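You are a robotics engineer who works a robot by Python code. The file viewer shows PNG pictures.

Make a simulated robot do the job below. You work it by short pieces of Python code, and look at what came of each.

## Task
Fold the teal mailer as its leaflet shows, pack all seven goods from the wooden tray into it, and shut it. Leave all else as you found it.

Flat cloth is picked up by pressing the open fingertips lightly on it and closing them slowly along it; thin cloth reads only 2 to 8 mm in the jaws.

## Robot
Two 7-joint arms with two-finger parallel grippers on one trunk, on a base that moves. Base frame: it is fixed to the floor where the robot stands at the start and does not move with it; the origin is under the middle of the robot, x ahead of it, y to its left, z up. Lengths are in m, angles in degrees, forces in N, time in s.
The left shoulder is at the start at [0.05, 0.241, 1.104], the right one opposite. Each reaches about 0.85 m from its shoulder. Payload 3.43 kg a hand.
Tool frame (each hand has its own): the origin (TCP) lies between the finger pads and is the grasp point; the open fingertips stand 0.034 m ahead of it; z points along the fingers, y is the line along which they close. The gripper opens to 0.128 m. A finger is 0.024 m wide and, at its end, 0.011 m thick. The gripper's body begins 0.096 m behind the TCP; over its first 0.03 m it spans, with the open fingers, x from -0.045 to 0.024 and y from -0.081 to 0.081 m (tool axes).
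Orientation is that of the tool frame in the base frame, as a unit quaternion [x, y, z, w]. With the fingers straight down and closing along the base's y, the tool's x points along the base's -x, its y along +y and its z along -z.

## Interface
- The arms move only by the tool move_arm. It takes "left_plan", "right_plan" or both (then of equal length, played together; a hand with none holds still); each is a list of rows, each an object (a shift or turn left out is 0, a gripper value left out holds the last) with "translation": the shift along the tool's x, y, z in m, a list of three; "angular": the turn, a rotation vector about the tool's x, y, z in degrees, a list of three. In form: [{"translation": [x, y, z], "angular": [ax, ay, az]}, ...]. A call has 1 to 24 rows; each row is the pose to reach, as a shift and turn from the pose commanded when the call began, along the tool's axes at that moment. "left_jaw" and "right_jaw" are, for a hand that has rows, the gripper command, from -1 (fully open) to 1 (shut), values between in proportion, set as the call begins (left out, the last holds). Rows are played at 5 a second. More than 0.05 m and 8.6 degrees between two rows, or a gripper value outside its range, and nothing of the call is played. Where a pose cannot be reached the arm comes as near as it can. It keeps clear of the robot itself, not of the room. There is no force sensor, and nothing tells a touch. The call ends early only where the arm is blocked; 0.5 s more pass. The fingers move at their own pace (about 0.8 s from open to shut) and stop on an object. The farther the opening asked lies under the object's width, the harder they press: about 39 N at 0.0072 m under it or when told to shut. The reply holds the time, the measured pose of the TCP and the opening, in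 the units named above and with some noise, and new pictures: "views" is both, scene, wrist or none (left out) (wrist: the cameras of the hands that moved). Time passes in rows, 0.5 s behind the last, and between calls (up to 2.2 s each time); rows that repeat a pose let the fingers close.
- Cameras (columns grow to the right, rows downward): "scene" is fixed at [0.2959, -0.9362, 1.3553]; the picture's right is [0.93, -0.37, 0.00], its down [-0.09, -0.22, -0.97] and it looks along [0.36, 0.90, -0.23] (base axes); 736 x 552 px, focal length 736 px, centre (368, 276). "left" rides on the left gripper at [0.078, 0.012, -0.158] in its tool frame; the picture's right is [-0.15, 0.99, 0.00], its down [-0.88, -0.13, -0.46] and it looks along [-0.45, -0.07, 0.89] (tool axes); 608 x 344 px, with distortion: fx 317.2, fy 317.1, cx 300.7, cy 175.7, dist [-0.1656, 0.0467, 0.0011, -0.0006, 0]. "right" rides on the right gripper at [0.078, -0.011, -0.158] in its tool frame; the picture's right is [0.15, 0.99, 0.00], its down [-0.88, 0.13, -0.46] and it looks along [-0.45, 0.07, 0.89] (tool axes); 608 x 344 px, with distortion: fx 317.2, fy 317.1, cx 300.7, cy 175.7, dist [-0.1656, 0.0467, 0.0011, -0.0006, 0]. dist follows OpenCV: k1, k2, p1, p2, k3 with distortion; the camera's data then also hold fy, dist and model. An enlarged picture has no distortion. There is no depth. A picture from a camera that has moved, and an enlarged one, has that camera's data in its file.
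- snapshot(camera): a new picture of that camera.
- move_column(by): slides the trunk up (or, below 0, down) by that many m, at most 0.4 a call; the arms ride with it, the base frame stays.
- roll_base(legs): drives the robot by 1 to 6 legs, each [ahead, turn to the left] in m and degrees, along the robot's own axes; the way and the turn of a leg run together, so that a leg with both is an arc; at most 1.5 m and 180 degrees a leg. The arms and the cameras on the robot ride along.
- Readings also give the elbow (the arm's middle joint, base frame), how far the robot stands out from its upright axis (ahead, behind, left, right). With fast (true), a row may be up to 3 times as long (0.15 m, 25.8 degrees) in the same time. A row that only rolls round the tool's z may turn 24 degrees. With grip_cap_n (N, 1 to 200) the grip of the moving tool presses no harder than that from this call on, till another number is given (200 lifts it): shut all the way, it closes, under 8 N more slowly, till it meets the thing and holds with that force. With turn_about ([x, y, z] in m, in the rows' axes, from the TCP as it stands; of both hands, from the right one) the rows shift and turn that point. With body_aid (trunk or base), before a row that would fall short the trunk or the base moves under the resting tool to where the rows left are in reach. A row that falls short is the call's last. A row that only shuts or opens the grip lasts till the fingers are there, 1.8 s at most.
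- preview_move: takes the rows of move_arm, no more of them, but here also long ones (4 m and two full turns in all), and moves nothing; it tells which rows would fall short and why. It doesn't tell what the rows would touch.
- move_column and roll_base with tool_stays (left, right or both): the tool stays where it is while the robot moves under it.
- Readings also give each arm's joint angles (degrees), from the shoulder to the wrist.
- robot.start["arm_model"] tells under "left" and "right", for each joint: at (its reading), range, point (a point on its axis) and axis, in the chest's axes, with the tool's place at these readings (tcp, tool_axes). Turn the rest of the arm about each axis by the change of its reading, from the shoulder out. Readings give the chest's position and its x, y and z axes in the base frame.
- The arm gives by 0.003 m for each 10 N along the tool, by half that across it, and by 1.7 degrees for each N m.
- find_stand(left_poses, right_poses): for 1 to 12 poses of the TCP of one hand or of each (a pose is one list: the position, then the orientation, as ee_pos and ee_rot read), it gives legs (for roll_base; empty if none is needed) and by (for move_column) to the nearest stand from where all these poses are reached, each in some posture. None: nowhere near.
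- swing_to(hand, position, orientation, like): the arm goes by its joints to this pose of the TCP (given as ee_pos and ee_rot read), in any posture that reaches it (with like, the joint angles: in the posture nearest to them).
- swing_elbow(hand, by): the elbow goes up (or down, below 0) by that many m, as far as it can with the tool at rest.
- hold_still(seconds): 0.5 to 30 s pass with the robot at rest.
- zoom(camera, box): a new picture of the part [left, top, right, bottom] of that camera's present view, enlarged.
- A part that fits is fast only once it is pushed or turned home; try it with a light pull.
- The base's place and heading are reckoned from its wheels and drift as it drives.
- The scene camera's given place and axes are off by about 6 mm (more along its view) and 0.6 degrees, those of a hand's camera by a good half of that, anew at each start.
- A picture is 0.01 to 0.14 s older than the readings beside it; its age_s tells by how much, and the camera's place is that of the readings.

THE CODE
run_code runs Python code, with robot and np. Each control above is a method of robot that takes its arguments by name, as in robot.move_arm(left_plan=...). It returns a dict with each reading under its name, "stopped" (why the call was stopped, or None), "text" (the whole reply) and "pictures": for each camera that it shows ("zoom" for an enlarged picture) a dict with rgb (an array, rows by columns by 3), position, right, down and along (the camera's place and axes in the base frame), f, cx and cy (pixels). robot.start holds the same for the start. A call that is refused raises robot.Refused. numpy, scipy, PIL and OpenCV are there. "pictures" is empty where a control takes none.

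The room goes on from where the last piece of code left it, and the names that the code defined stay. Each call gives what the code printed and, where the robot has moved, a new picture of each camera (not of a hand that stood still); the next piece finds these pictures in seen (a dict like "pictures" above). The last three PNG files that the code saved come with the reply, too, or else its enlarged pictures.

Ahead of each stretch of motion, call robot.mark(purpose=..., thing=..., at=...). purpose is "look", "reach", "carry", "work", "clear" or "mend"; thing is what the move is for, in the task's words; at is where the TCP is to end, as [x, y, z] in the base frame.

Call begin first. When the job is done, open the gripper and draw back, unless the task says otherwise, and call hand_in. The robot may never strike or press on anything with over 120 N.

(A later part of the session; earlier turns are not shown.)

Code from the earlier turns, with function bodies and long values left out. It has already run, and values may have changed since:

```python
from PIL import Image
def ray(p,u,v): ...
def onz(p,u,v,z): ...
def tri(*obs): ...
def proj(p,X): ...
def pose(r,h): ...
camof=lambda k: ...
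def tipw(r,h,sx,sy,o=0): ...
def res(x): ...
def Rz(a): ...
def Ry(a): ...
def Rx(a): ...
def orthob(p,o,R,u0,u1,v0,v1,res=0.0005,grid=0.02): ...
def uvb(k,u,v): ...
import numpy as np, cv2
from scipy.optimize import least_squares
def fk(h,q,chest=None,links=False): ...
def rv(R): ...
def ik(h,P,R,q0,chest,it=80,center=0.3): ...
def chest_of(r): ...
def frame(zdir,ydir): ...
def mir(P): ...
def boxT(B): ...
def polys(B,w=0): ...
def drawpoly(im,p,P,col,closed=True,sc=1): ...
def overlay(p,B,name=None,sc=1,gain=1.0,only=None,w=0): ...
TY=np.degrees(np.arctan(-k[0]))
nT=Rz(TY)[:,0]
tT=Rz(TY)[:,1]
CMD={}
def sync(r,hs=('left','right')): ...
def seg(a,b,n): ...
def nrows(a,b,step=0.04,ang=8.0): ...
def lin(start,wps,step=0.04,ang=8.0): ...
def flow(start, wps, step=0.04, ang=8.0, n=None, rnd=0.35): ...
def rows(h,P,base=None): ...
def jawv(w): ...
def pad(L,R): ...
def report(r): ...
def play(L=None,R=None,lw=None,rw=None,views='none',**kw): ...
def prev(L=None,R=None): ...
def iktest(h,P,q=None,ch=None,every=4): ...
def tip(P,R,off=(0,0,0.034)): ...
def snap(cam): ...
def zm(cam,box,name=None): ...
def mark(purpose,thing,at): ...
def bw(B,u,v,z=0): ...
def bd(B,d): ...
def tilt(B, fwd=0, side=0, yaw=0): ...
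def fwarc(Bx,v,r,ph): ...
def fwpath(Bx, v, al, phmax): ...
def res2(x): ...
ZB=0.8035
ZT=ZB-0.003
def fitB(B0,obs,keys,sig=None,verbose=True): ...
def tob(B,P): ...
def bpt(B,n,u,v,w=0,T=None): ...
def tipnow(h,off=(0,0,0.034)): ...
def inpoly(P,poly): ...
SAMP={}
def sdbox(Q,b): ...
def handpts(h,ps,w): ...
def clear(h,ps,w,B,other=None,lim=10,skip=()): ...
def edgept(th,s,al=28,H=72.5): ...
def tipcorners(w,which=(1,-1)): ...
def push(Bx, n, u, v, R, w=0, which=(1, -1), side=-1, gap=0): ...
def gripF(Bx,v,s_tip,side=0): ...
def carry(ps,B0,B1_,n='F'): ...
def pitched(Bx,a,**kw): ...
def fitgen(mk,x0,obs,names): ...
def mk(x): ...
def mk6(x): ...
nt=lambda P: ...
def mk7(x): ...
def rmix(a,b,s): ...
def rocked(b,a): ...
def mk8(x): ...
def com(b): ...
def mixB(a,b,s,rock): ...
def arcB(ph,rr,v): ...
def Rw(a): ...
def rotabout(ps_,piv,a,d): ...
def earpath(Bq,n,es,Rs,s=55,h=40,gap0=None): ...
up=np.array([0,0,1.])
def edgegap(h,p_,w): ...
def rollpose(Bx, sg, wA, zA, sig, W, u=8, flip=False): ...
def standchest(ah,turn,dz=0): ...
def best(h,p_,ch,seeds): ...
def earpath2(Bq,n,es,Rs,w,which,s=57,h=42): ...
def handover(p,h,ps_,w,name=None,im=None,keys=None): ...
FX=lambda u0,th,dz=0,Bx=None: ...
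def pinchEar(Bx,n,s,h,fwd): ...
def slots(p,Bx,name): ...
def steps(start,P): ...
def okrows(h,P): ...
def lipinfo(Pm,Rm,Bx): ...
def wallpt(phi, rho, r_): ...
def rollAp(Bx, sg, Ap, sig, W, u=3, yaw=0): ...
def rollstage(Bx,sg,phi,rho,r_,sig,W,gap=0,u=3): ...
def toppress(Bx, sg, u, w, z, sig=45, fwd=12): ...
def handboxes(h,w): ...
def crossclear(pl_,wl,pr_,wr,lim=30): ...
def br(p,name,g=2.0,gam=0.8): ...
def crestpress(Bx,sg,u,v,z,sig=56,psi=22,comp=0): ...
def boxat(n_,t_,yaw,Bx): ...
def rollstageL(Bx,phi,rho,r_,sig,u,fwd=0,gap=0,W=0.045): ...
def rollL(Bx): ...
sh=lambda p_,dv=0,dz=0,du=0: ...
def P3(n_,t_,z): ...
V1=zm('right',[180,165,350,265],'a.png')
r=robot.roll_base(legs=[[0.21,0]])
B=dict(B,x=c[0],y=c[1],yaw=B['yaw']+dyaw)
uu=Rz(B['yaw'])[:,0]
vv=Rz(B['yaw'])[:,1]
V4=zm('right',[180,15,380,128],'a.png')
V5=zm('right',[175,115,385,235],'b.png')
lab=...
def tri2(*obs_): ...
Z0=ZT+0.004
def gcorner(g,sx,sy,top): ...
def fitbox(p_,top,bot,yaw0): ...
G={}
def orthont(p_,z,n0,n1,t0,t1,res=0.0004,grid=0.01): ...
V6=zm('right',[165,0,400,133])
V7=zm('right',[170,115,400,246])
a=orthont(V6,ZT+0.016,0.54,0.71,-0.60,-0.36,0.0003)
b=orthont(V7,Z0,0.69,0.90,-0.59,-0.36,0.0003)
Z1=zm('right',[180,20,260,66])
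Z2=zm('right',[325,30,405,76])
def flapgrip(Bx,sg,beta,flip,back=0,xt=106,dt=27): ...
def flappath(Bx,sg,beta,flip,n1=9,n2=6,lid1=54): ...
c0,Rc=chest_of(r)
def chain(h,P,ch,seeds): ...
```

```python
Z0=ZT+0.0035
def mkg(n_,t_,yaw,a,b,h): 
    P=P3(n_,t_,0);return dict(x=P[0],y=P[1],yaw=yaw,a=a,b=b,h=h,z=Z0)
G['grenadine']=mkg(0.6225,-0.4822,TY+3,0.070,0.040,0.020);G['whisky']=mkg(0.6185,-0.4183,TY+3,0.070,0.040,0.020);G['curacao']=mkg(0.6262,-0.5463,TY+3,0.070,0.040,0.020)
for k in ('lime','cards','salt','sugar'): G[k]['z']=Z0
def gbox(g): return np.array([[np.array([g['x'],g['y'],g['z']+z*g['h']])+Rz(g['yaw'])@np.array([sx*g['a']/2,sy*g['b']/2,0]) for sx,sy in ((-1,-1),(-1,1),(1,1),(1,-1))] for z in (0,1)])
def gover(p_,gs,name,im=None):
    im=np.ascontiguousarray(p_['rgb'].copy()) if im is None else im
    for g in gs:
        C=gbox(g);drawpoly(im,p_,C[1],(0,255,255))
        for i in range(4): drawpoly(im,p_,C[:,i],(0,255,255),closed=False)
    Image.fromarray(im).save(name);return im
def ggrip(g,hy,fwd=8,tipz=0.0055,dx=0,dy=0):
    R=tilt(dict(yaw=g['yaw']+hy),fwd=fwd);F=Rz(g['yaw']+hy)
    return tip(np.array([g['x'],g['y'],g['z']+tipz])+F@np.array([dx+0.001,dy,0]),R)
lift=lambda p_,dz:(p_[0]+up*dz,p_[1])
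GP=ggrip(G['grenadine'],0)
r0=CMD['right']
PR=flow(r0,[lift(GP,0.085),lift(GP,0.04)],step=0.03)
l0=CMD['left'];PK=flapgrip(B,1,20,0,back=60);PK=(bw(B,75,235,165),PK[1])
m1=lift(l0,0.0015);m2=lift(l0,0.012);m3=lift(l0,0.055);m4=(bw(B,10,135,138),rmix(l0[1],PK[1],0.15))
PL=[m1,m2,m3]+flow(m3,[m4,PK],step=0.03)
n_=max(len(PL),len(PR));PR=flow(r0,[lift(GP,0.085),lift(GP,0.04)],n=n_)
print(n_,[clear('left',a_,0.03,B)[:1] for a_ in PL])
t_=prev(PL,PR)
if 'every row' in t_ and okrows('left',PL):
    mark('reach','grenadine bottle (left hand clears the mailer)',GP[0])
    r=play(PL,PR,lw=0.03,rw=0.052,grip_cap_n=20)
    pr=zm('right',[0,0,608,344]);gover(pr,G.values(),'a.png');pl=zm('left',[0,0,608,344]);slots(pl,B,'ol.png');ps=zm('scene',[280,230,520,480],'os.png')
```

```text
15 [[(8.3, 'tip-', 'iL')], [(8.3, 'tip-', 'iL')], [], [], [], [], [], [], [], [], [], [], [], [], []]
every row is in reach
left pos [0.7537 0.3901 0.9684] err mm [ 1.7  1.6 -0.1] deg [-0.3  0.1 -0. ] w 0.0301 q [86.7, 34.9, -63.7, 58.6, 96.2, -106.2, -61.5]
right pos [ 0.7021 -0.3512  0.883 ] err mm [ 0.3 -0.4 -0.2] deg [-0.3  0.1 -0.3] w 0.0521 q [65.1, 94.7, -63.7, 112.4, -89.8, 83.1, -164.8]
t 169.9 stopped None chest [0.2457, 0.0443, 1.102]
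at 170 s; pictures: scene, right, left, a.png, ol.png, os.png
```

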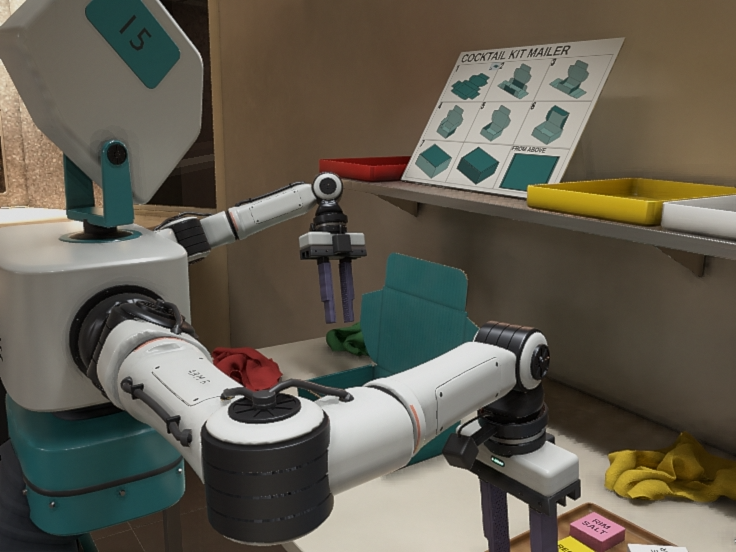

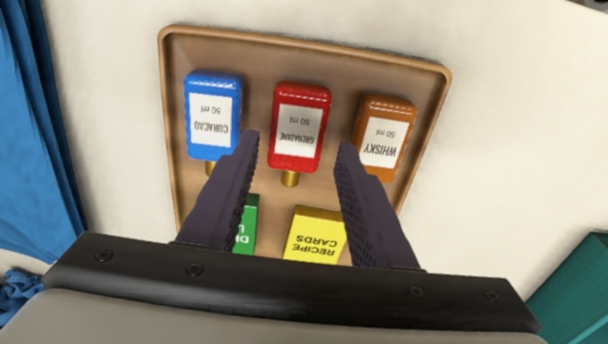

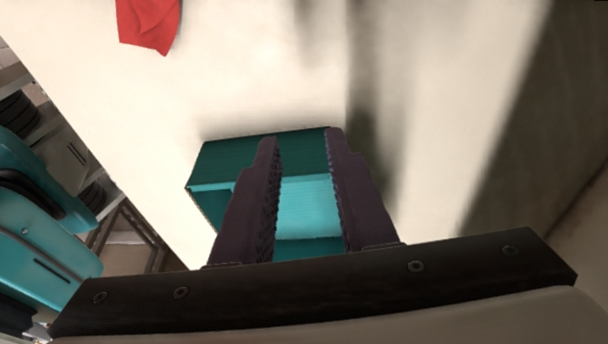

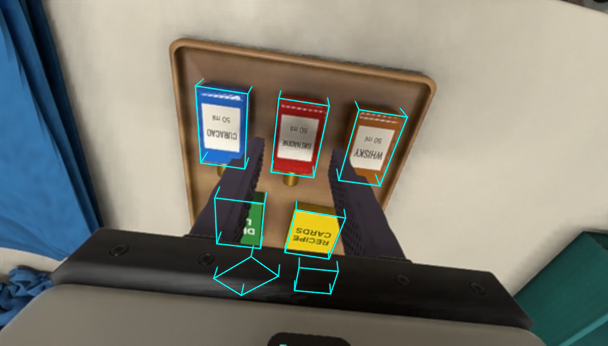

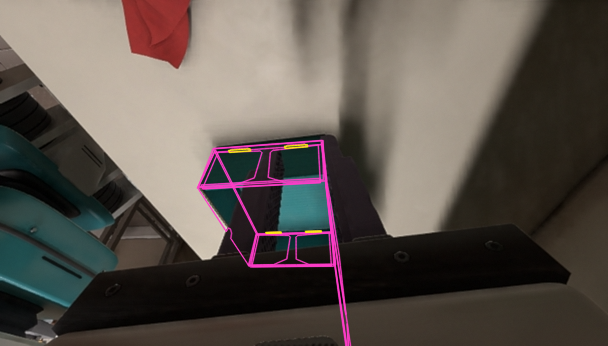

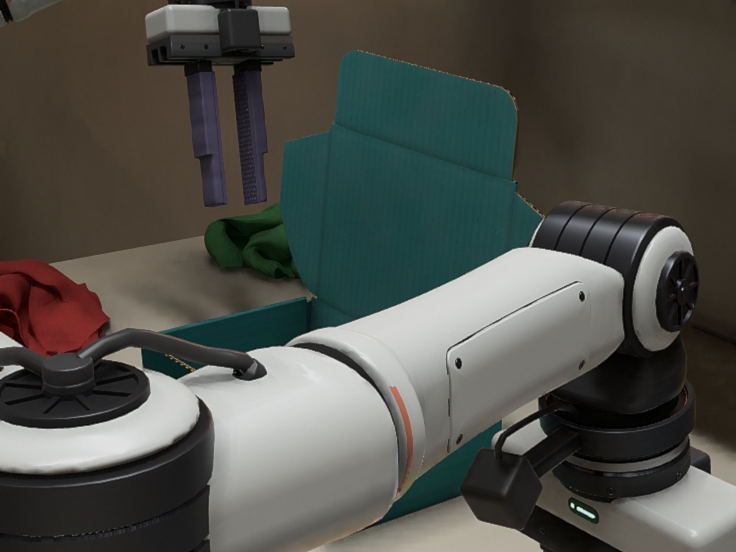

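```python
def gplace(Bx,g,u,v,z,ryaw): 
    P=bw(Bx,u,v,z);return dict(g,x=P[0],y=P[1],z=P[2],yaw=Bx['yaw']+ryaw)
def gcarry(p_,g0,g1):
    M=Rz(g1['yaw']-g0['yaw']);return (M@(p_[0]-np.array([g0['x'],g0['y'],g0['z']]))+np.array([g1['x'],g1['y'],g1['z']]),M@p_[1])
def carrypath(GP,PP,hover,over=0.103,step=0.048,turn=0.8):
    zt=GP[0][2]+over
    a=lift(GP,0.05);d=PP[0]-GP[0];d[2]=0;L_=np.linalg.norm(d);e=d/L_
    b=(np.r_[(GP[0]+e*0.10)[:2],zt],rmix(GP[1],PP[1],0.3));c=(np.r_[(PP[0]-e*0.06)[:2],zt],PP[1])
    return flow(GP,[a,b,c,(np.r_[PP[0][:2],hover],PP[1])],step=step)
def gclear(g,Bx):
    T=boxT(Bx);out=[];b=((-g['a']/2,g['a']/2),(-g['b']/2,g['b']/2),(0,g['h']))
    for n,S in SAMP.items():
        if n=='base': continue
        Q=(S@T[n][0].T+T[n][1]-np.array([g['x'],g['y'],g['z']]))@Rz(g['yaw']);out.append((round(float(sdbox(Q,b).min()*1e3-1.5),1),n))
    return min(out)
def gat(g,GP,p_):
    M=p_[1]@GP[1].T;c=M@(np.array([g['x'],g['y'],g['z']])-GP[0])+p_[0];return dict(g,x=c[0],y=c[1],z=c[2],yaw=g['yaw']+np.degrees(np.arctan2(M[1,0],M[0,0])))
def pickcarry(name,GP,tgt,hover,pre=None,w=0.04,**kw):
    g=G[name];PP=gcarry(GP,g,tgt);P=carrypath(GP,PP,PP[0][2]+hover,**kw)
    D=pre or lin(CMD['right'],[lift(GP,0.012),GP],step=0.03)
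    print('good',min(gclear(gat(g,GP,p_),B) for p_ in P),'hand',sorted(sum([clear('right',p_,w,B) for p_ in P+[PP]],[]))[:2],len(P),min([crossclear(CMD['left'],0.03,p_,w,60) or [(99,)] for p_ in P[-4:]])[0])
    t_=prev(None,D+P[::2]+[PP])
    if 'every row' not in t_: return None
    mark('reach',name,GP[0]);r=play(None,D)
    mark('carry',name+' into the teal mailer',PP[0]);r=play(None,[GP]+P,rw=0)
    return r
tg=gplace(B,G['grenadine'],-31,0,0.5,0)
r=pickcarry('grenadine',GP,tg,0.07)
pr=zm('right',[0,0,608,344]);slots(pr,B,'or.png')
```

```text
good (16.0, 'F') hand [(4.7, 'tip+', 'base'), (4.7, 'tip-', 'base')] 12 (99,)
every row is in reach
left pos [0.7537 0.39   0.9686] err mm [1.7 1.5 0.1] deg [-0.3 -0.1  0. ] w 0.0301 q [86.8, 34.9, -63.7, 58.6, 96.2, -106.2, -61.5]
right pos [ 0.6986 -0.3502  0.8438] err mm [-3.2  0.6  0.6] deg [-0.2  0.1 -0.3] w 0.0521 q [61.2, 94.7, -67.3, 112.7, -92.5, 76.0, -164.2]
t 170.7 stopped None chest [0.2456, 0.0442, 1.102]
left pos [0.7539 0.3893 0.9686] err mm [1.9 0.8 0.1] deg [ 0.  -0.1  0. ] w 0.0301 q [87.2, 35.2, -65.2, 58.7, 97.2, -105.4, -61.6]
right pos [0.6892 0.1364 0.9135] err mm [-2.1  0.   0.3] deg [ 0.  -0.1 -0.1] w 0.0411 q [89.5, 12.0, -81.7, 93.9, -98.0, 96.9, -99.4]
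t 174.5 stopped None chest [0.2446, 0.0436, 1.1035]
at 175 s; pictures: scene, right, or.png
```

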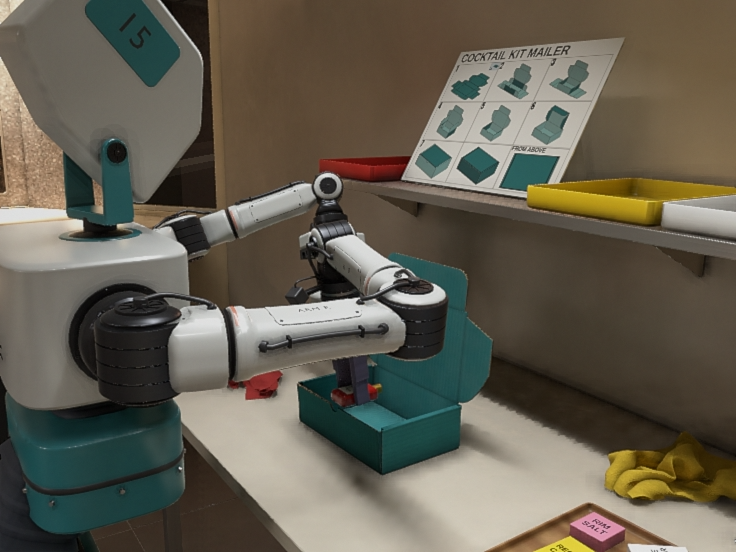

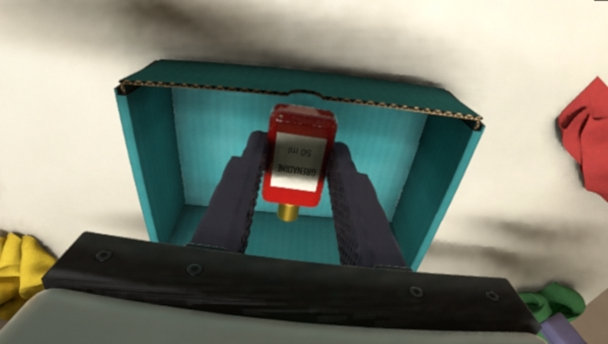

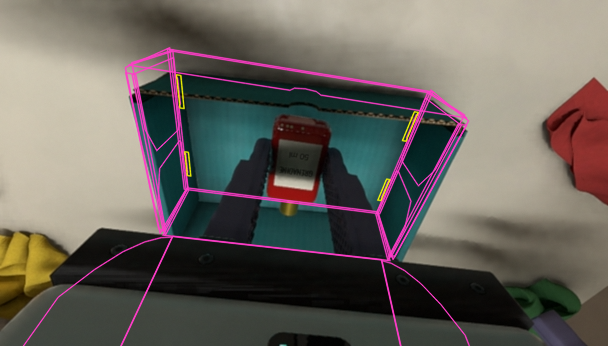

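```python
q1=zm('right',[100,50,300,250]);br(q1,'a.png',1.6);q2=zm('right',[330,60,510,260]);br(q2,'b.png',1.6)
ps=zm('scene',[280,340,500,490],'c.png')
```

```text
at 175 s; pictures: a.png, b.png, c.png
```

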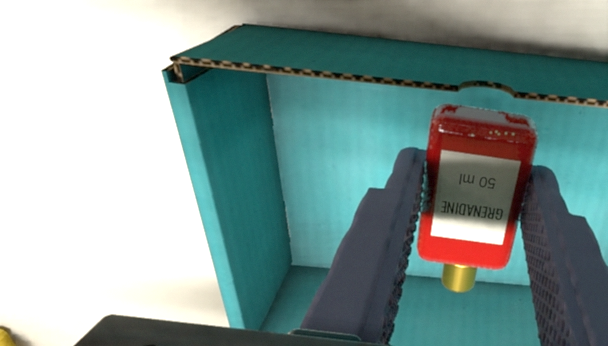

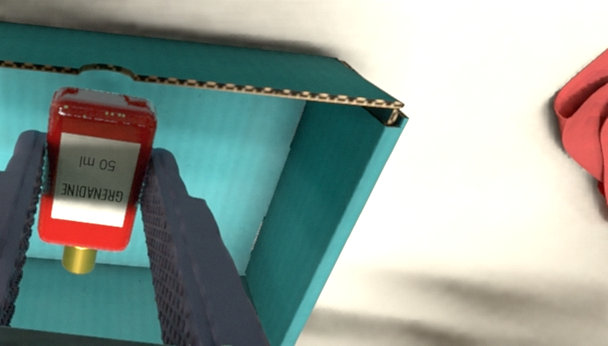

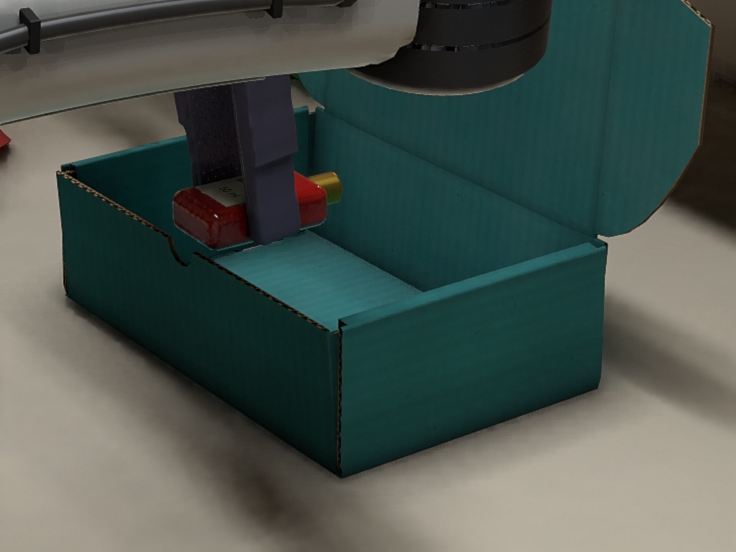

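```python
ob=[(q1,1,'oR',(-80.5,-196,-3),(163,71)),(q1,1,'F',(-152,-119.5,-3),(173,57)),(q1,1,'F',(-79.5,-120,-3),(242,25)),(q1,1,'base',(78.4,-115.3),(291,266)),
(q2,1,'oL',(-80.5,196,-3),(409,118)),(q2,1,'F',(-152,119.5,-3),(401,102)),(q2,1,'F',(-79.5,120,-3),(339,58)),(q2,1,'base',(78.4,115.3),(245,276))]
B=fitB(B,ob,['x','y','yaw','F']);uu=Rz(B['yaw'])[:,0];vv=Rz(B['yaw'])[:,1];print(nt(bw(B,0,0)))
# where the bottle sits in the hand
def regrip(g,p_,pic,px_top):
    pass
Pm=pose(r,'right');gin=gat(G['grenadine'],GP,Pm);im=overlay(pr,B);gover(pr,[gin],'or.png',im=im)
im=gover(q1,[gin],'a.png',im=overlay(q1,B,gain=1.4))
```

```text
{'x': 738.0, 'y': 151.2, 'yaw': 14.4, 'F': 85.8} res mm [-0.7, -0.1, -0.1, 0.1, 3.7, -1.2, 1.2, 0.6, 0.1, -0.3, 0.6, 0.3, -4.0, -1.5, -0.8, 0.7]
[0.753 0.003 0.804]
at 175 s; pictures: or.png, a.png
```

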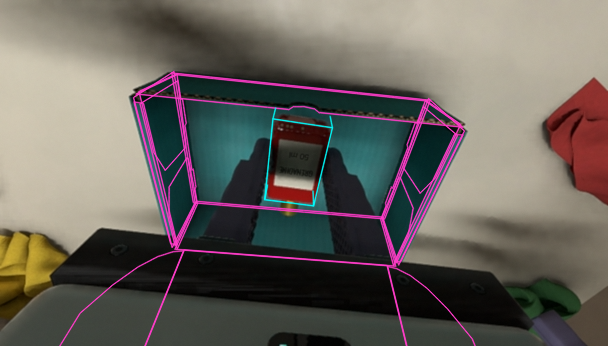

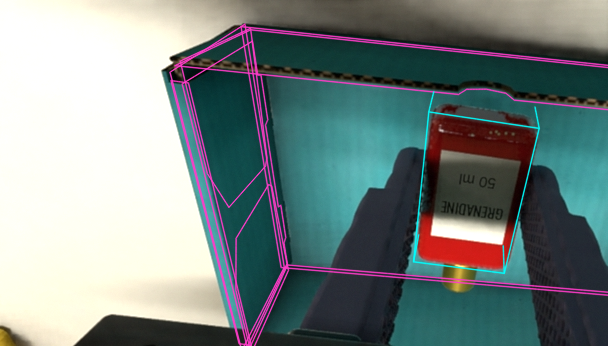

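```python
pl2=zm('left',[0,0,608,344])
a=pl['rgb'][100:300,150:420];b=pl2['rgb'][100:300,150:420]
Image.fromarray(cv2.resize(np.hstack([a,b]),None,fx=2,fy=2,interpolation=cv2.INTER_CUBIC)).save('a.png')
slots(pl2,B,'ol.png');ps=zm('scene',[280,240,520,490]);overlay(ps,B,'os.png')
print(nt(np.array(r['right_elbow'])))
```

```text
[ 0.607 -0.293  1.104]
at 175 s; pictures: a.png, ol.png, os.png
```

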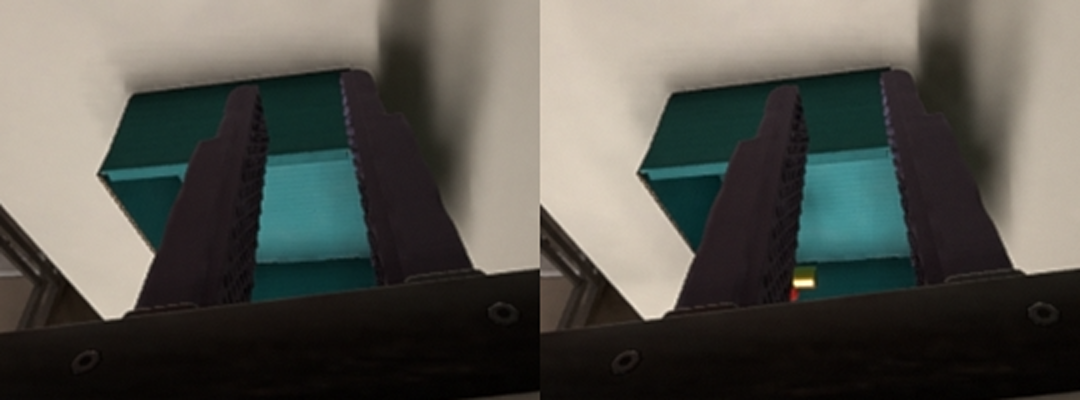

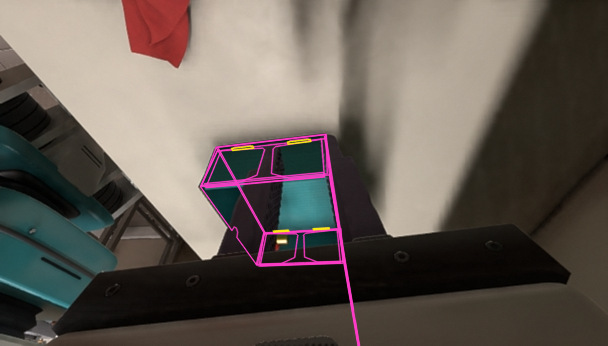

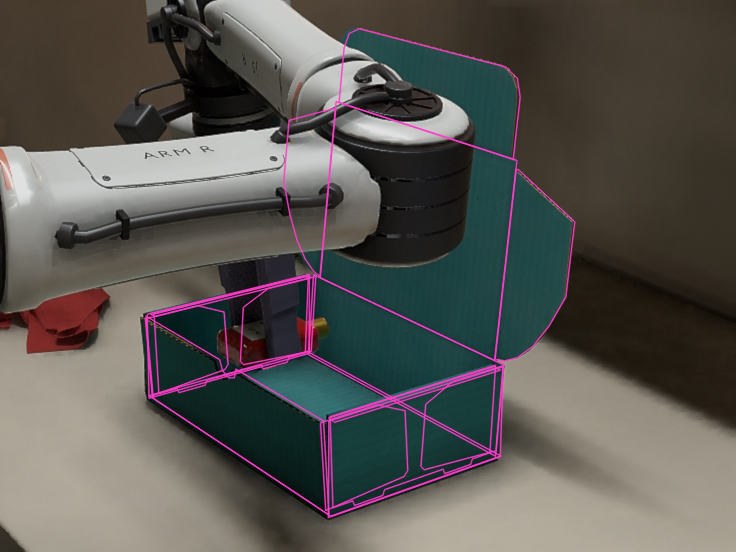

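```python
PLACED={}
def placeback(name,GPn,tgt,w_open,nextpose,nextname,extra=None,step=0.048):
    PP=gcarry(GPn,G[name],tgt);r0=CMD['right']
    D=flow(r0,[lift(PP,0.035),lift(PP,0.008),PP],step=0.035)
    mark('carry',name+' into the teal mailer',PP[0]);r=play(None,D);PLACED[name]=tgt
    return r,PP
def backpath(PP,NP,step=0.048):
    d=NP[0]-PP[0];d[2]=0;e=d/np.linalg.norm(d);zt=ZB+0.100+0.034
    a=(np.r_[PP[0][:2],max(PP[0][2]+0.04,ZB+0.085)],PP[1]);b=(np.r_[(PP[0]+e*0.06)[:2],zt],PP[1]);c=(np.r_[(NP[0]-e*0.07)[:2],zt-0.005],rmix(PP[1],NP[1],0.9))
    return flow(PP,[a,b,c,NP],step=step)
tg=gplace(B,G['grenadine'],-32,0,0.5,0)
r,PP=placeback('grenadine',GP,tg,0,None,None)
pr=zm('right',[0,0,608,344])
for nm,sv in (('a.png',-1),('b.png',1)):
    P_=proj(pr,np.array([bw(B,-62,sv*116,0),bw(B,62,sv*116,0)]));c=P_.mean(0);h_=abs(P_[1,1]-P_[0,1])/2+6
    q=zm('right',[int(c[0]-h_*0.9),int(max(c[1]-h_,0)),int(c[0]+h_*0.9),int(c[1]+h_)]);br(q,nm,1.7)
gover(pr,[tg],'or.png',im=overlay(pr,B))
```

```text
left pos [0.7538 0.3896 0.9685] err mm [1.8 1.1 0. ] deg [-0.2 -0.   0. ] w 0.0301 q [87.2, 35.2, -65.2, 58.7, 97.2, -105.4, -61.6]
right pos [0.702  0.1421 0.8414] err mm [-1.4 -0.2 -1.8] deg [-0.1  0.1 -0. ] w 0.0411 q [83.4, 11.7, -87.0, 90.5, -104.1, 89.7, -104.7]
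t 175.6 stopped None chest [0.2446, 0.0438, 1.1036]
at 176 s; pictures: scene, right, a.png, b.png, or.png
```

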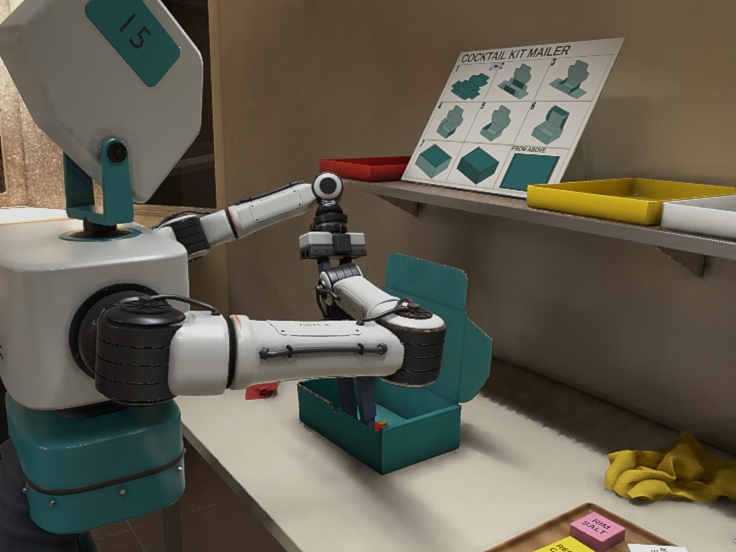

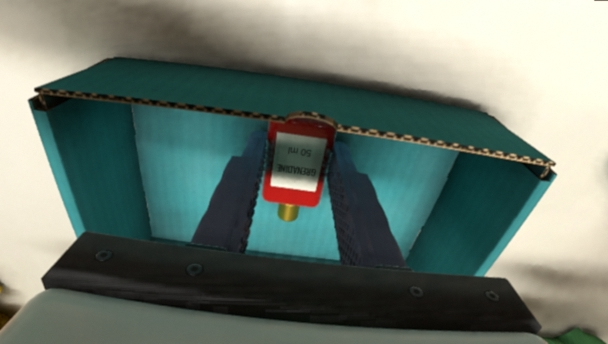

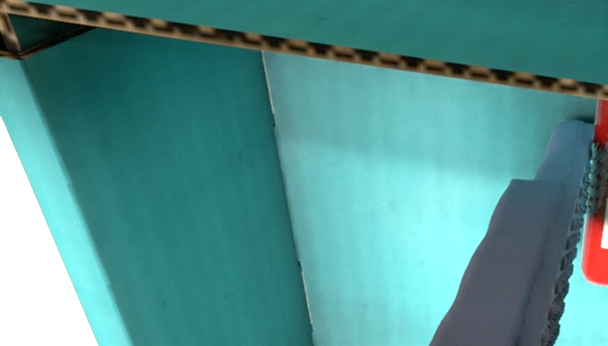

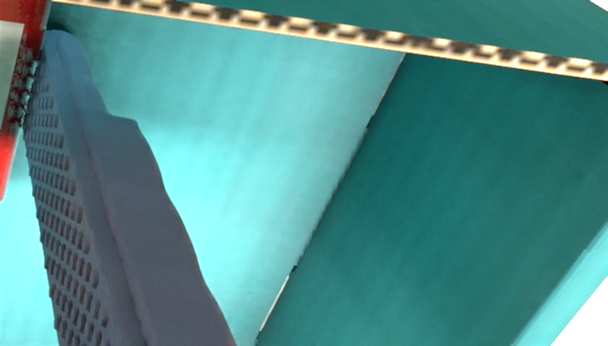

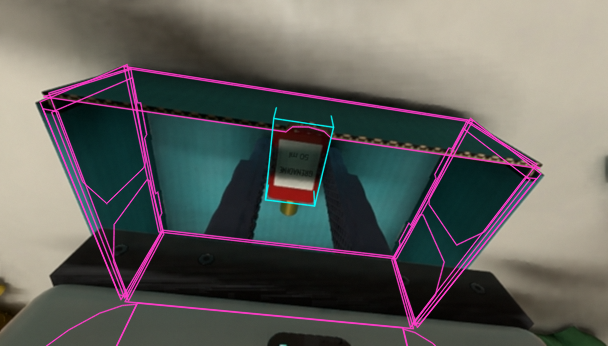

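```python
import inspect
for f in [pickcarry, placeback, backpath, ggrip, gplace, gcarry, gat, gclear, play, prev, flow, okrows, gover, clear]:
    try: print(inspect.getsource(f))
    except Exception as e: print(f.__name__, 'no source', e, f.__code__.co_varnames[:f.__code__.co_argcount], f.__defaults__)
print(G); print(PLACED); print(B)
s=robot.snapshot(camera='scene'); rr=robot.snapshot(camera='right'); ll=robot.snapshot(camera='left')
from PIL import Image
Image.fromarray(s['pictures']['scene']['rgb']).save('s.png')
Image.fromarray(rr['pictures']['right']['rgb']).resize((1216,688)).save('r.png')
Image.fromarray(ll['pictures']['left']['rgb']).resize((1216,688)).save('l.png')
print(rr['text'])
```

```text
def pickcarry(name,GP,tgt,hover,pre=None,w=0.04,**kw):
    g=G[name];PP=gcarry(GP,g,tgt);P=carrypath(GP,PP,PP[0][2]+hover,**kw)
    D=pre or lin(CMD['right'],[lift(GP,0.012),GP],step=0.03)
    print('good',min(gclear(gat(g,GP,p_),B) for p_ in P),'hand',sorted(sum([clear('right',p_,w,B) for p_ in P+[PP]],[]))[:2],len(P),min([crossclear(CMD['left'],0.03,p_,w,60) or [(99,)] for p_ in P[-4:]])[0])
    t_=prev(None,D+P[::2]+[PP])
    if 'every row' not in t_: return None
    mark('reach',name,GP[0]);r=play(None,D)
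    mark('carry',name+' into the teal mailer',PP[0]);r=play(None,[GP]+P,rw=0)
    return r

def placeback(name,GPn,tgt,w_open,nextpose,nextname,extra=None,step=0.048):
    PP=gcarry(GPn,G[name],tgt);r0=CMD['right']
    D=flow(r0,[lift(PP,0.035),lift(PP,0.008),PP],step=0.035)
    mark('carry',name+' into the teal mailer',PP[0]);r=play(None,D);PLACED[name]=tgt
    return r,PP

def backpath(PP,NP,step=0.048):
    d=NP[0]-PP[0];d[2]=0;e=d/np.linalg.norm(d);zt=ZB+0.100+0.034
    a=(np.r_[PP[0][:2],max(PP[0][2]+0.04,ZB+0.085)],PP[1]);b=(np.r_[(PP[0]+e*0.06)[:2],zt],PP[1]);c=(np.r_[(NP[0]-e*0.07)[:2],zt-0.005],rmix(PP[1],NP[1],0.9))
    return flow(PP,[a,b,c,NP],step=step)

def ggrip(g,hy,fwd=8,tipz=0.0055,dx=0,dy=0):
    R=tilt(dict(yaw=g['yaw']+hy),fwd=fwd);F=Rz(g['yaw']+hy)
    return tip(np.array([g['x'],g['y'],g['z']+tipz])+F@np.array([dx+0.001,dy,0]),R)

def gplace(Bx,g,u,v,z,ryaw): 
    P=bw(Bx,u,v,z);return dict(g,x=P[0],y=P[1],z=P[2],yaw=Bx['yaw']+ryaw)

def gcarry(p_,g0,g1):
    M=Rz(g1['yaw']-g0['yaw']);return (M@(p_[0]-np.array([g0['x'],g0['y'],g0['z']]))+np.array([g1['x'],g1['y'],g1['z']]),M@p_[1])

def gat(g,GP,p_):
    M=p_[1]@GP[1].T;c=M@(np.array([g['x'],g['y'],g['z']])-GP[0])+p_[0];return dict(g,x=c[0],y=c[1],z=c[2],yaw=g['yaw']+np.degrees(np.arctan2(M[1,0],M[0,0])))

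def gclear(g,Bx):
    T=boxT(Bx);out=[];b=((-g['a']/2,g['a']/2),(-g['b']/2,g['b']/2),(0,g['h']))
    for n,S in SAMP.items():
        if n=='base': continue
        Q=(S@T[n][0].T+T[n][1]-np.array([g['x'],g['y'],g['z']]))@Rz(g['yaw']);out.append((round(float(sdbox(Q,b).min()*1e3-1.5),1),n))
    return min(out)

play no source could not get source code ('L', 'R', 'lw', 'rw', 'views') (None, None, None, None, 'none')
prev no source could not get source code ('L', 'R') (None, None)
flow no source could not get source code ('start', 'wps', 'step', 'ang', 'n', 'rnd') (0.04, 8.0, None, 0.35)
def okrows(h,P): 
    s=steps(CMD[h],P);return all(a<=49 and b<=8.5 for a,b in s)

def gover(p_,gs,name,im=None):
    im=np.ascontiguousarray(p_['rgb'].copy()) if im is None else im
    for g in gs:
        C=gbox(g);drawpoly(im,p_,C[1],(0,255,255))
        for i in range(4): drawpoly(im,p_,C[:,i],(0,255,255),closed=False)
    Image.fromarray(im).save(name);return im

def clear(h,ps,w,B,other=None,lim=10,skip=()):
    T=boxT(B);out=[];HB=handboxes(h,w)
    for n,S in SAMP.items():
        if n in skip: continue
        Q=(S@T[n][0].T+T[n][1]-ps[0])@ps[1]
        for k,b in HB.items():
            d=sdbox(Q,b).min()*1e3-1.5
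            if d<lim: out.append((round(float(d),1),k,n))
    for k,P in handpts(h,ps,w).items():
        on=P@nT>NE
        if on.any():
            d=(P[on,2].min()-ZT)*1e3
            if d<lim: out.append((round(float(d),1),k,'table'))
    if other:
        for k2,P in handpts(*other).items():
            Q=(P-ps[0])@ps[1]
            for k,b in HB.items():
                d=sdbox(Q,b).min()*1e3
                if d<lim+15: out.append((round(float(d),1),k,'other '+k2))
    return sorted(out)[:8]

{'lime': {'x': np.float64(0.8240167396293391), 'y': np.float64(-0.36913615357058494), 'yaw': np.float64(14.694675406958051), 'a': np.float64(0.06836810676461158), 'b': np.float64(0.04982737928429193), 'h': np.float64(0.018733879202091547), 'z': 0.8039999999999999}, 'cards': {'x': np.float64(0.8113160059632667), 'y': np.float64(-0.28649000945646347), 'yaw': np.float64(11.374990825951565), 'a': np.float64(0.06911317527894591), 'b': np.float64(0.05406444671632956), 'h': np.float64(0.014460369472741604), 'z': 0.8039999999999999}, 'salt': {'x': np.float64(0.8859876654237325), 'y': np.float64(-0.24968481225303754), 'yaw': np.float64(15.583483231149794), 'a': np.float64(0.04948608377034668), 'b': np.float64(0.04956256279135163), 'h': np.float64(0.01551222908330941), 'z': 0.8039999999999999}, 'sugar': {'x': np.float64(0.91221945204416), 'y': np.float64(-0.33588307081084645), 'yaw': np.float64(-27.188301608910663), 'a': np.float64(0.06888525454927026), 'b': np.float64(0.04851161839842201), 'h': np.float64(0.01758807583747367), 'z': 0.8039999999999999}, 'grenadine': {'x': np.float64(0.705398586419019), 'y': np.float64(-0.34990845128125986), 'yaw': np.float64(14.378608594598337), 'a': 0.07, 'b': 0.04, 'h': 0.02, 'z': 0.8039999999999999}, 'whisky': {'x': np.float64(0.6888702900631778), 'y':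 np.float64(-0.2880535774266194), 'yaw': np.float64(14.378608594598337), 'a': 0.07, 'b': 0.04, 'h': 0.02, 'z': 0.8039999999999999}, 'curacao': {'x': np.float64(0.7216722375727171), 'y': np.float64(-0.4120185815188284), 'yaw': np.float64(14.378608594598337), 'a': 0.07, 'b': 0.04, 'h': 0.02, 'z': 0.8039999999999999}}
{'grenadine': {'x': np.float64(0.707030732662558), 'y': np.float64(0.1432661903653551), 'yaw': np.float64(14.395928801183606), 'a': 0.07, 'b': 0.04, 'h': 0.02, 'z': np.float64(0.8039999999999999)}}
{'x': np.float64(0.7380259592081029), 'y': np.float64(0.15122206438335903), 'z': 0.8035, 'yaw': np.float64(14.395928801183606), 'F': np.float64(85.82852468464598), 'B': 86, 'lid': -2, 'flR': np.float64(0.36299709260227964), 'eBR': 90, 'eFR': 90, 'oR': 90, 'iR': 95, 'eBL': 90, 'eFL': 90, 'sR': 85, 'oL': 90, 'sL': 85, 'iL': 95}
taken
at 176 s; pictures: s.png, r.png, l.png
```

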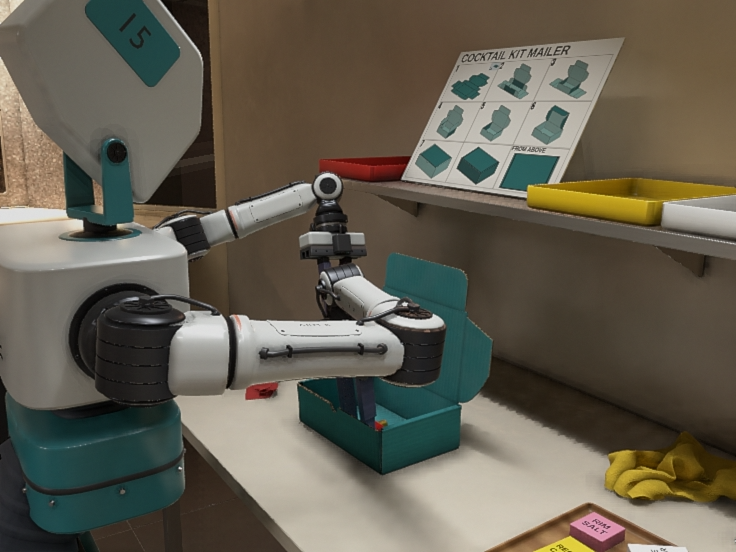

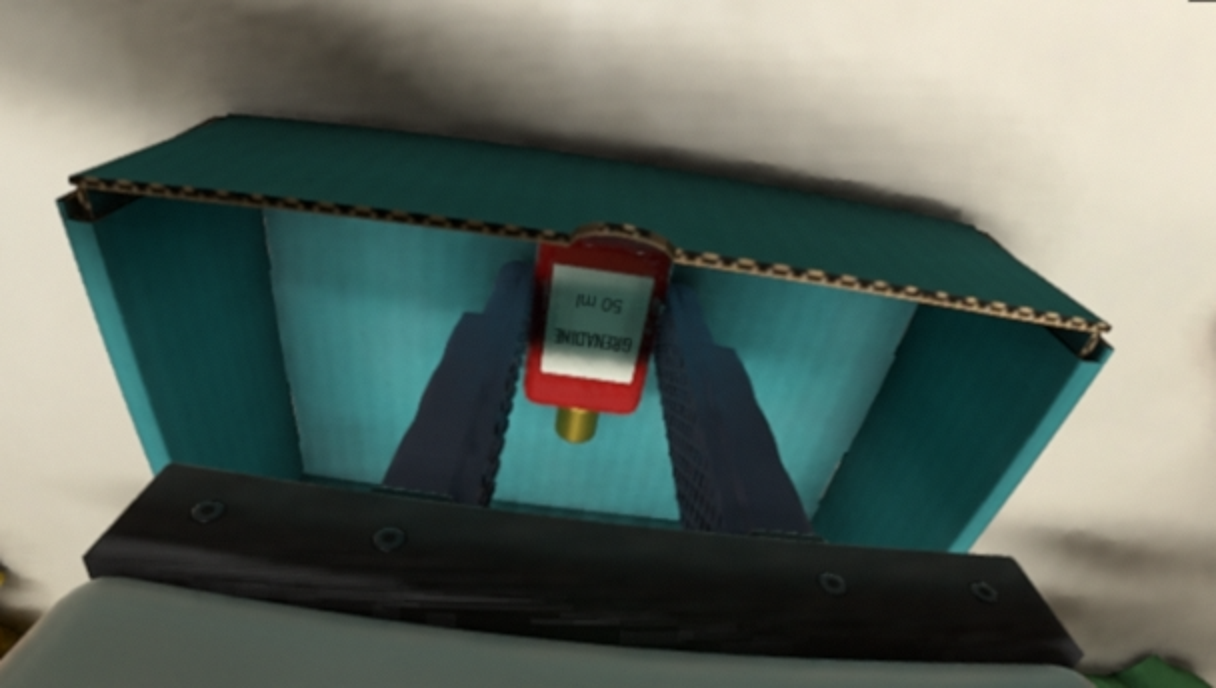

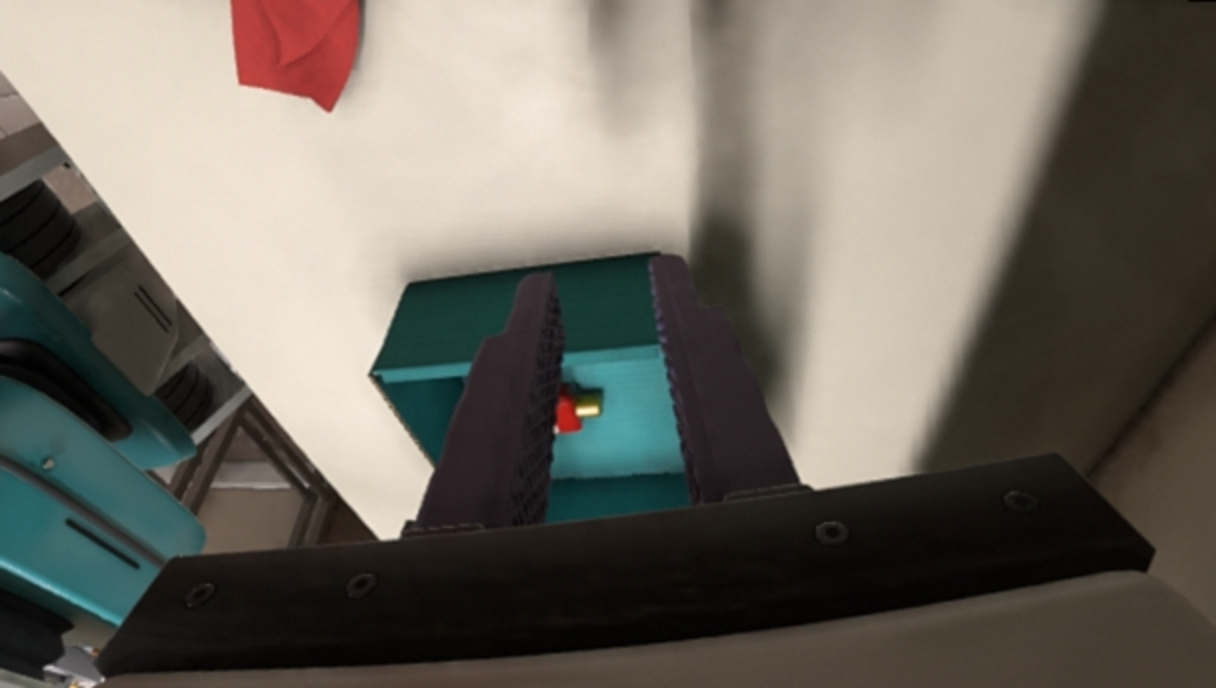

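```python
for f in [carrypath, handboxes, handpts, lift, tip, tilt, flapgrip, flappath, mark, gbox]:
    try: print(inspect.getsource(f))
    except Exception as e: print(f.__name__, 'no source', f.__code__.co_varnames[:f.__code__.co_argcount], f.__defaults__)
print(handboxes('right',0.05))
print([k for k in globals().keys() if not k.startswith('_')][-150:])
print(GP, PP)
```

```text
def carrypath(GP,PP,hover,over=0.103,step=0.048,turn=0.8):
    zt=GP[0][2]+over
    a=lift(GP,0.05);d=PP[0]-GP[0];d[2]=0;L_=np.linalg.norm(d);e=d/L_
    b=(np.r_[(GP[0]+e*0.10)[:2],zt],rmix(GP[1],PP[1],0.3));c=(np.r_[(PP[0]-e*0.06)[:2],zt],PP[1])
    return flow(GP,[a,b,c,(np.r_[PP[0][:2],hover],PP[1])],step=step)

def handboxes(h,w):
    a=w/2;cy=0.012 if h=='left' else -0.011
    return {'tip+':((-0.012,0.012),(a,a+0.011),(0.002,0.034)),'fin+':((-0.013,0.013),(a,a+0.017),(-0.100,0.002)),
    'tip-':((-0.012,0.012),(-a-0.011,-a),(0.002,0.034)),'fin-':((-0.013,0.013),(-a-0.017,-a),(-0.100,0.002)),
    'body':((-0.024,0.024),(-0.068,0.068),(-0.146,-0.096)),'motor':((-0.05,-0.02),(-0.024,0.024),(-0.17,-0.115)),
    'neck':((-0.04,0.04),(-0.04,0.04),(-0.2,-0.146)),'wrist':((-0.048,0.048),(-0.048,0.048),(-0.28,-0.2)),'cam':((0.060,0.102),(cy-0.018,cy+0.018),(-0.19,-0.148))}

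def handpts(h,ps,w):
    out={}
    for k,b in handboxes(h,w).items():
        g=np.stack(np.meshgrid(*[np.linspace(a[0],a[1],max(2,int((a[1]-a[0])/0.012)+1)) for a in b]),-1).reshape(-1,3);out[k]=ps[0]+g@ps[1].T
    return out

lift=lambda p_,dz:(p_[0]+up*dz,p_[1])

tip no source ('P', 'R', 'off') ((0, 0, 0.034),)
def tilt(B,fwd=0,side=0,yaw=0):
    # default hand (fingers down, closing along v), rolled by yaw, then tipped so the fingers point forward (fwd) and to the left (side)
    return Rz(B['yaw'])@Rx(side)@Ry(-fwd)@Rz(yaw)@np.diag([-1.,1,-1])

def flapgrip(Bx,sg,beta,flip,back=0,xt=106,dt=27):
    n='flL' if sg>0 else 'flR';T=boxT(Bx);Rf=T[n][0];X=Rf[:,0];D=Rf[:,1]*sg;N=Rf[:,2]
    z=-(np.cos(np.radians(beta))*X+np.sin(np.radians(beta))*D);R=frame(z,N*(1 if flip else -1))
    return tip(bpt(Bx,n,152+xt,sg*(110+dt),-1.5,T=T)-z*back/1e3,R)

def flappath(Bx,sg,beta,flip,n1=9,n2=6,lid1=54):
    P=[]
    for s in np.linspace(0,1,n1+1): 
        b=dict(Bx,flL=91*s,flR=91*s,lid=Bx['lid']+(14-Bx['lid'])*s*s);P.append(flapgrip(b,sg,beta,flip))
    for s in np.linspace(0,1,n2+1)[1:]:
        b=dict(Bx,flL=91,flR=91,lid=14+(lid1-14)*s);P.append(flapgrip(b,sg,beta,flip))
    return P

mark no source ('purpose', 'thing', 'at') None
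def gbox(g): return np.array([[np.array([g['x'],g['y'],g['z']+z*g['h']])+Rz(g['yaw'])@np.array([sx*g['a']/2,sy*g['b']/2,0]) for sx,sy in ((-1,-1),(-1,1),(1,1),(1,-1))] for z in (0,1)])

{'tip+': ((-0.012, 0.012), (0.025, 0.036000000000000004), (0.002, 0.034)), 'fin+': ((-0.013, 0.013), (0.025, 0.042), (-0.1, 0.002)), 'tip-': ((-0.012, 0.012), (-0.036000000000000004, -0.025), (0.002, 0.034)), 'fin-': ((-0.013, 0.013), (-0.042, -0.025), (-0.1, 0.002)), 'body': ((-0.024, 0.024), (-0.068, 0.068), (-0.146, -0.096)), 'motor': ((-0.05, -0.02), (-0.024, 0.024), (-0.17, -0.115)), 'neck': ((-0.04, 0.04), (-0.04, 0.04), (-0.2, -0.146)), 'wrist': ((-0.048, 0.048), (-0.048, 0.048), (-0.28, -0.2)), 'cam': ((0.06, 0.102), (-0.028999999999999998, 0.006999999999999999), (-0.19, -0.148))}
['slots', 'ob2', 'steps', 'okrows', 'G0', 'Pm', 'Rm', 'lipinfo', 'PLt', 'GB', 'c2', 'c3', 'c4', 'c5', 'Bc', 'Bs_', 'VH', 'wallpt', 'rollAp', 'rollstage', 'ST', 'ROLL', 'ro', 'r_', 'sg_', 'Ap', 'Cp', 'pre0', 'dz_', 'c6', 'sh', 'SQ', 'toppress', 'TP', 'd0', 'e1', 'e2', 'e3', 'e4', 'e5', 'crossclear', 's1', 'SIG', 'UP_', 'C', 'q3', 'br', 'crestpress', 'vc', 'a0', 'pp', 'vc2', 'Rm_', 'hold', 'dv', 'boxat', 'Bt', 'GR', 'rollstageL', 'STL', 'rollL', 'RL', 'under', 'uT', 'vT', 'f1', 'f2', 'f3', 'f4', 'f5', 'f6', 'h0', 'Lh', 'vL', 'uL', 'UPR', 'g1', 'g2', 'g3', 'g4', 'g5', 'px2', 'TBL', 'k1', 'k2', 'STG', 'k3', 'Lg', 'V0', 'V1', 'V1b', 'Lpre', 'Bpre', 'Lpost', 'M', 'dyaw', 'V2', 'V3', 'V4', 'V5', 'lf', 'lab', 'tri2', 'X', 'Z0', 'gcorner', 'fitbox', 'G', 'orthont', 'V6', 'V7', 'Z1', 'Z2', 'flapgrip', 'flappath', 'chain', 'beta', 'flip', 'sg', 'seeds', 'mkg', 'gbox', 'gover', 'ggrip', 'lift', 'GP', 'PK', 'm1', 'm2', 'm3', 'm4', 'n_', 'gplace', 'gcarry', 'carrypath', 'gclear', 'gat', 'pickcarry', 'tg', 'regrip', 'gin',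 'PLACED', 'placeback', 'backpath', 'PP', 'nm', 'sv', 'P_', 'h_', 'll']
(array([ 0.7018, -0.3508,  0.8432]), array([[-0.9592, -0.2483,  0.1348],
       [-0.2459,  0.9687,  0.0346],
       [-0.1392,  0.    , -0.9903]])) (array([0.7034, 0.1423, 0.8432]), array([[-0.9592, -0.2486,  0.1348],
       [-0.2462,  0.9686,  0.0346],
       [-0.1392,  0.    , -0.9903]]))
at 176 s; pictures: none, as the robot has not moved
```

```python
GP=ggrip(G['whisky'],0,dy=-0.003)
NP=lift(GP,0.045)
P=backpath(PP,NP)
P=[lift(PP,0.0015),lift(PP,0.012)]+flow(lift(PP,0.012),[(np.r_[PP[0][:2],ZB+0.09],PP[1]),(np.r_[(PP[0]+0.06*(NP[0]-PP[0])/np.linalg.norm(NP[0]-PP[0]))[:2],ZB+0.134],PP[1]),(np.r_[(NP[0]-0.07*(NP[0]-PP[0])/np.linalg.norm(NP[0]-PP[0]))[:2],ZB+0.129],NP[1]),NP],step=0.047)
print(len(P),okrows('right',P),sorted(sum([clear('right',p_,0.052,B) for p_ in P],[]))[:3])
for p_ in P: print(tob(B,p_[0]).round(0))
t_=prev(None,P)
if 'every row' in t_ and okrows('right',P):
    mark('clear','grenadine',P[3][0]);
    mark('reach','whisky',NP[0])
    r=play(None,P,rw=0.052,views='wrist')
    pic=r['pictures']['right']
    gover(pic,[G[k] for k in ['whisky','curacao','lime','cards']],'o.png')
    print(r['text'][:600])
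```

```text
13 True [(5.9, 'tip+', 'base'), (5.9, 'tip-', 'base'), (8.8, 'tip+', 'table')]
[-36.   0.  41.]
[-36.   0.  52.]
[-38.  -8.  94.]
[-48. -42. 121.]
[-61. -84. 130.]
[ -74. -126.  132.]
[ -86. -169.  132.]
[ -99. -212.  131.]
[-112. -255.  131.]
[-125. -298.  129.]
[-138. -340.  124.]
[-150. -380.  109.]
[-161. -416.   85.]
every row is in reach
left pos [0.7538 0.3897 0.9683] err mm [ 1.8  1.2 -0.2] deg [-0.3  0.1 -0. ] w 0.0301 q [87.2, 35.2, -65.1, 58.7, 97.2, -105.4, -61.6]
right pos [ 0.6846 -0.2915  0.8883] err mm [-1.4  0.4  0.1] deg [0.  0.1 0. ] w 0.0523 q [77.8, 91.0, -74.3, 121.5, -91.6, 85.9, -152.5]
t 178.8 stopped None chest [0.2447, 0.0439, 1.1035]
time_s: 178.8
left_ee_pos: [0.7538, 0.3897, 0.9683]
left_ee_rot: [0.615, 0.767, -0.152, 0.103]
left_grip_width: 0.0301
left_joint angles: [87.2, 35.2, -65.1, 58.7, 97.2, -105.4, -61.6]
left_elbow: [0.4729, 0.5036, 1.0993]
right_ee_pos: [0.6846, -0.2915, 0.8883]
right_ee_rot: [-0.125, 0.99, 0.009, 0.068]
right_grip_width: 0.0523
right_joint angles: [77.8, 91.0, -74.3, 121.5, -91.6, 85.9, -152.5]
right_elbow: [0.4172, -0.483, 1.1073]
right joints allow a turn about the tool's z of: [320.0, -20.0]
trunk travel left (down, up): [-0.275, 0.126]
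robot x, y, heading: [0.2477, 0.0425, 11.0]
stands out
at 179 s; pictures: scene, right, o.png
```

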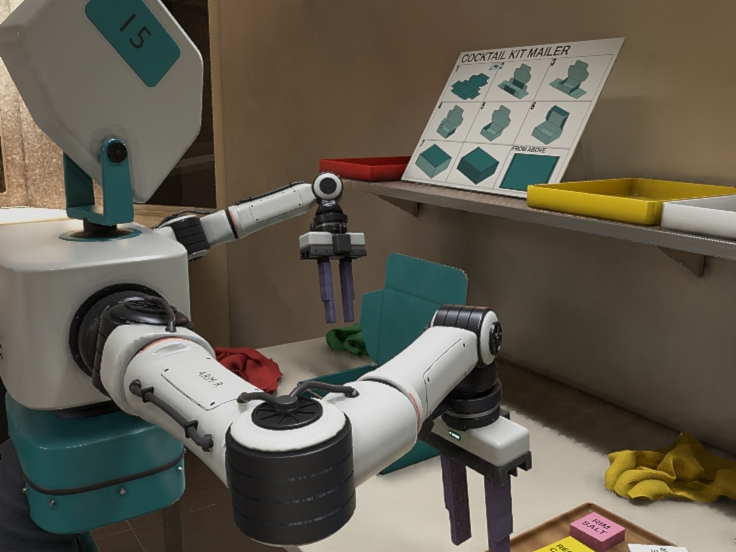

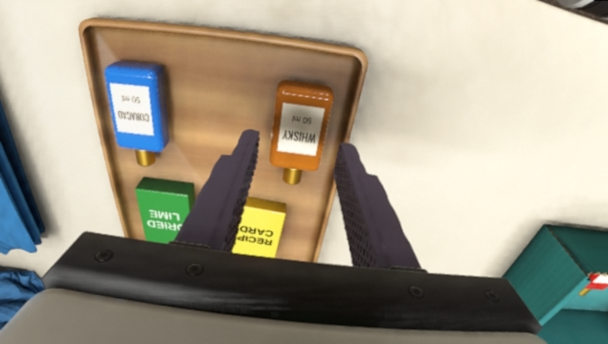

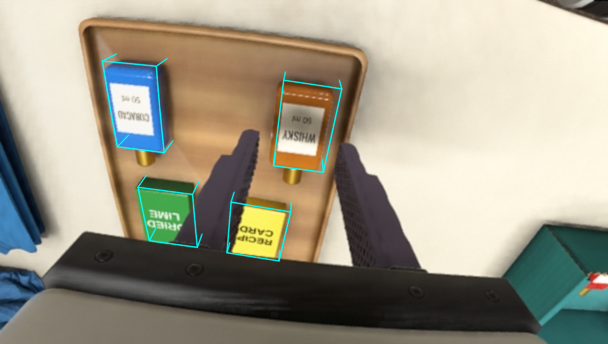

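```python
def foot(p_,GP,w,name,gs=()):
    im=np.ascontiguousarray(p_['rgb'].copy())
    for sg in (1,-1):
        for zz,col in ((0.034,(255,0,0)),(0.014,(0,255,0))):
            C=np.array([GP[0]+GP[1]@np.array([x,sg*y,zz]) for x,y in ((-0.012,w/2),(0.012,w/2),(0.012,w/2+0.011),(-0.012,w/2+0.011))])
            drawpoly(im,p_,C,col)
    gover(p_,gs,name,im)
z=robot.zoom(camera='right',box=[230,40,400,210])['pictures']['zoom']
foot(z,GP,0.052,'o.png',[G['whisky']])
```

```text
at 179 s; pictures: o.png
```

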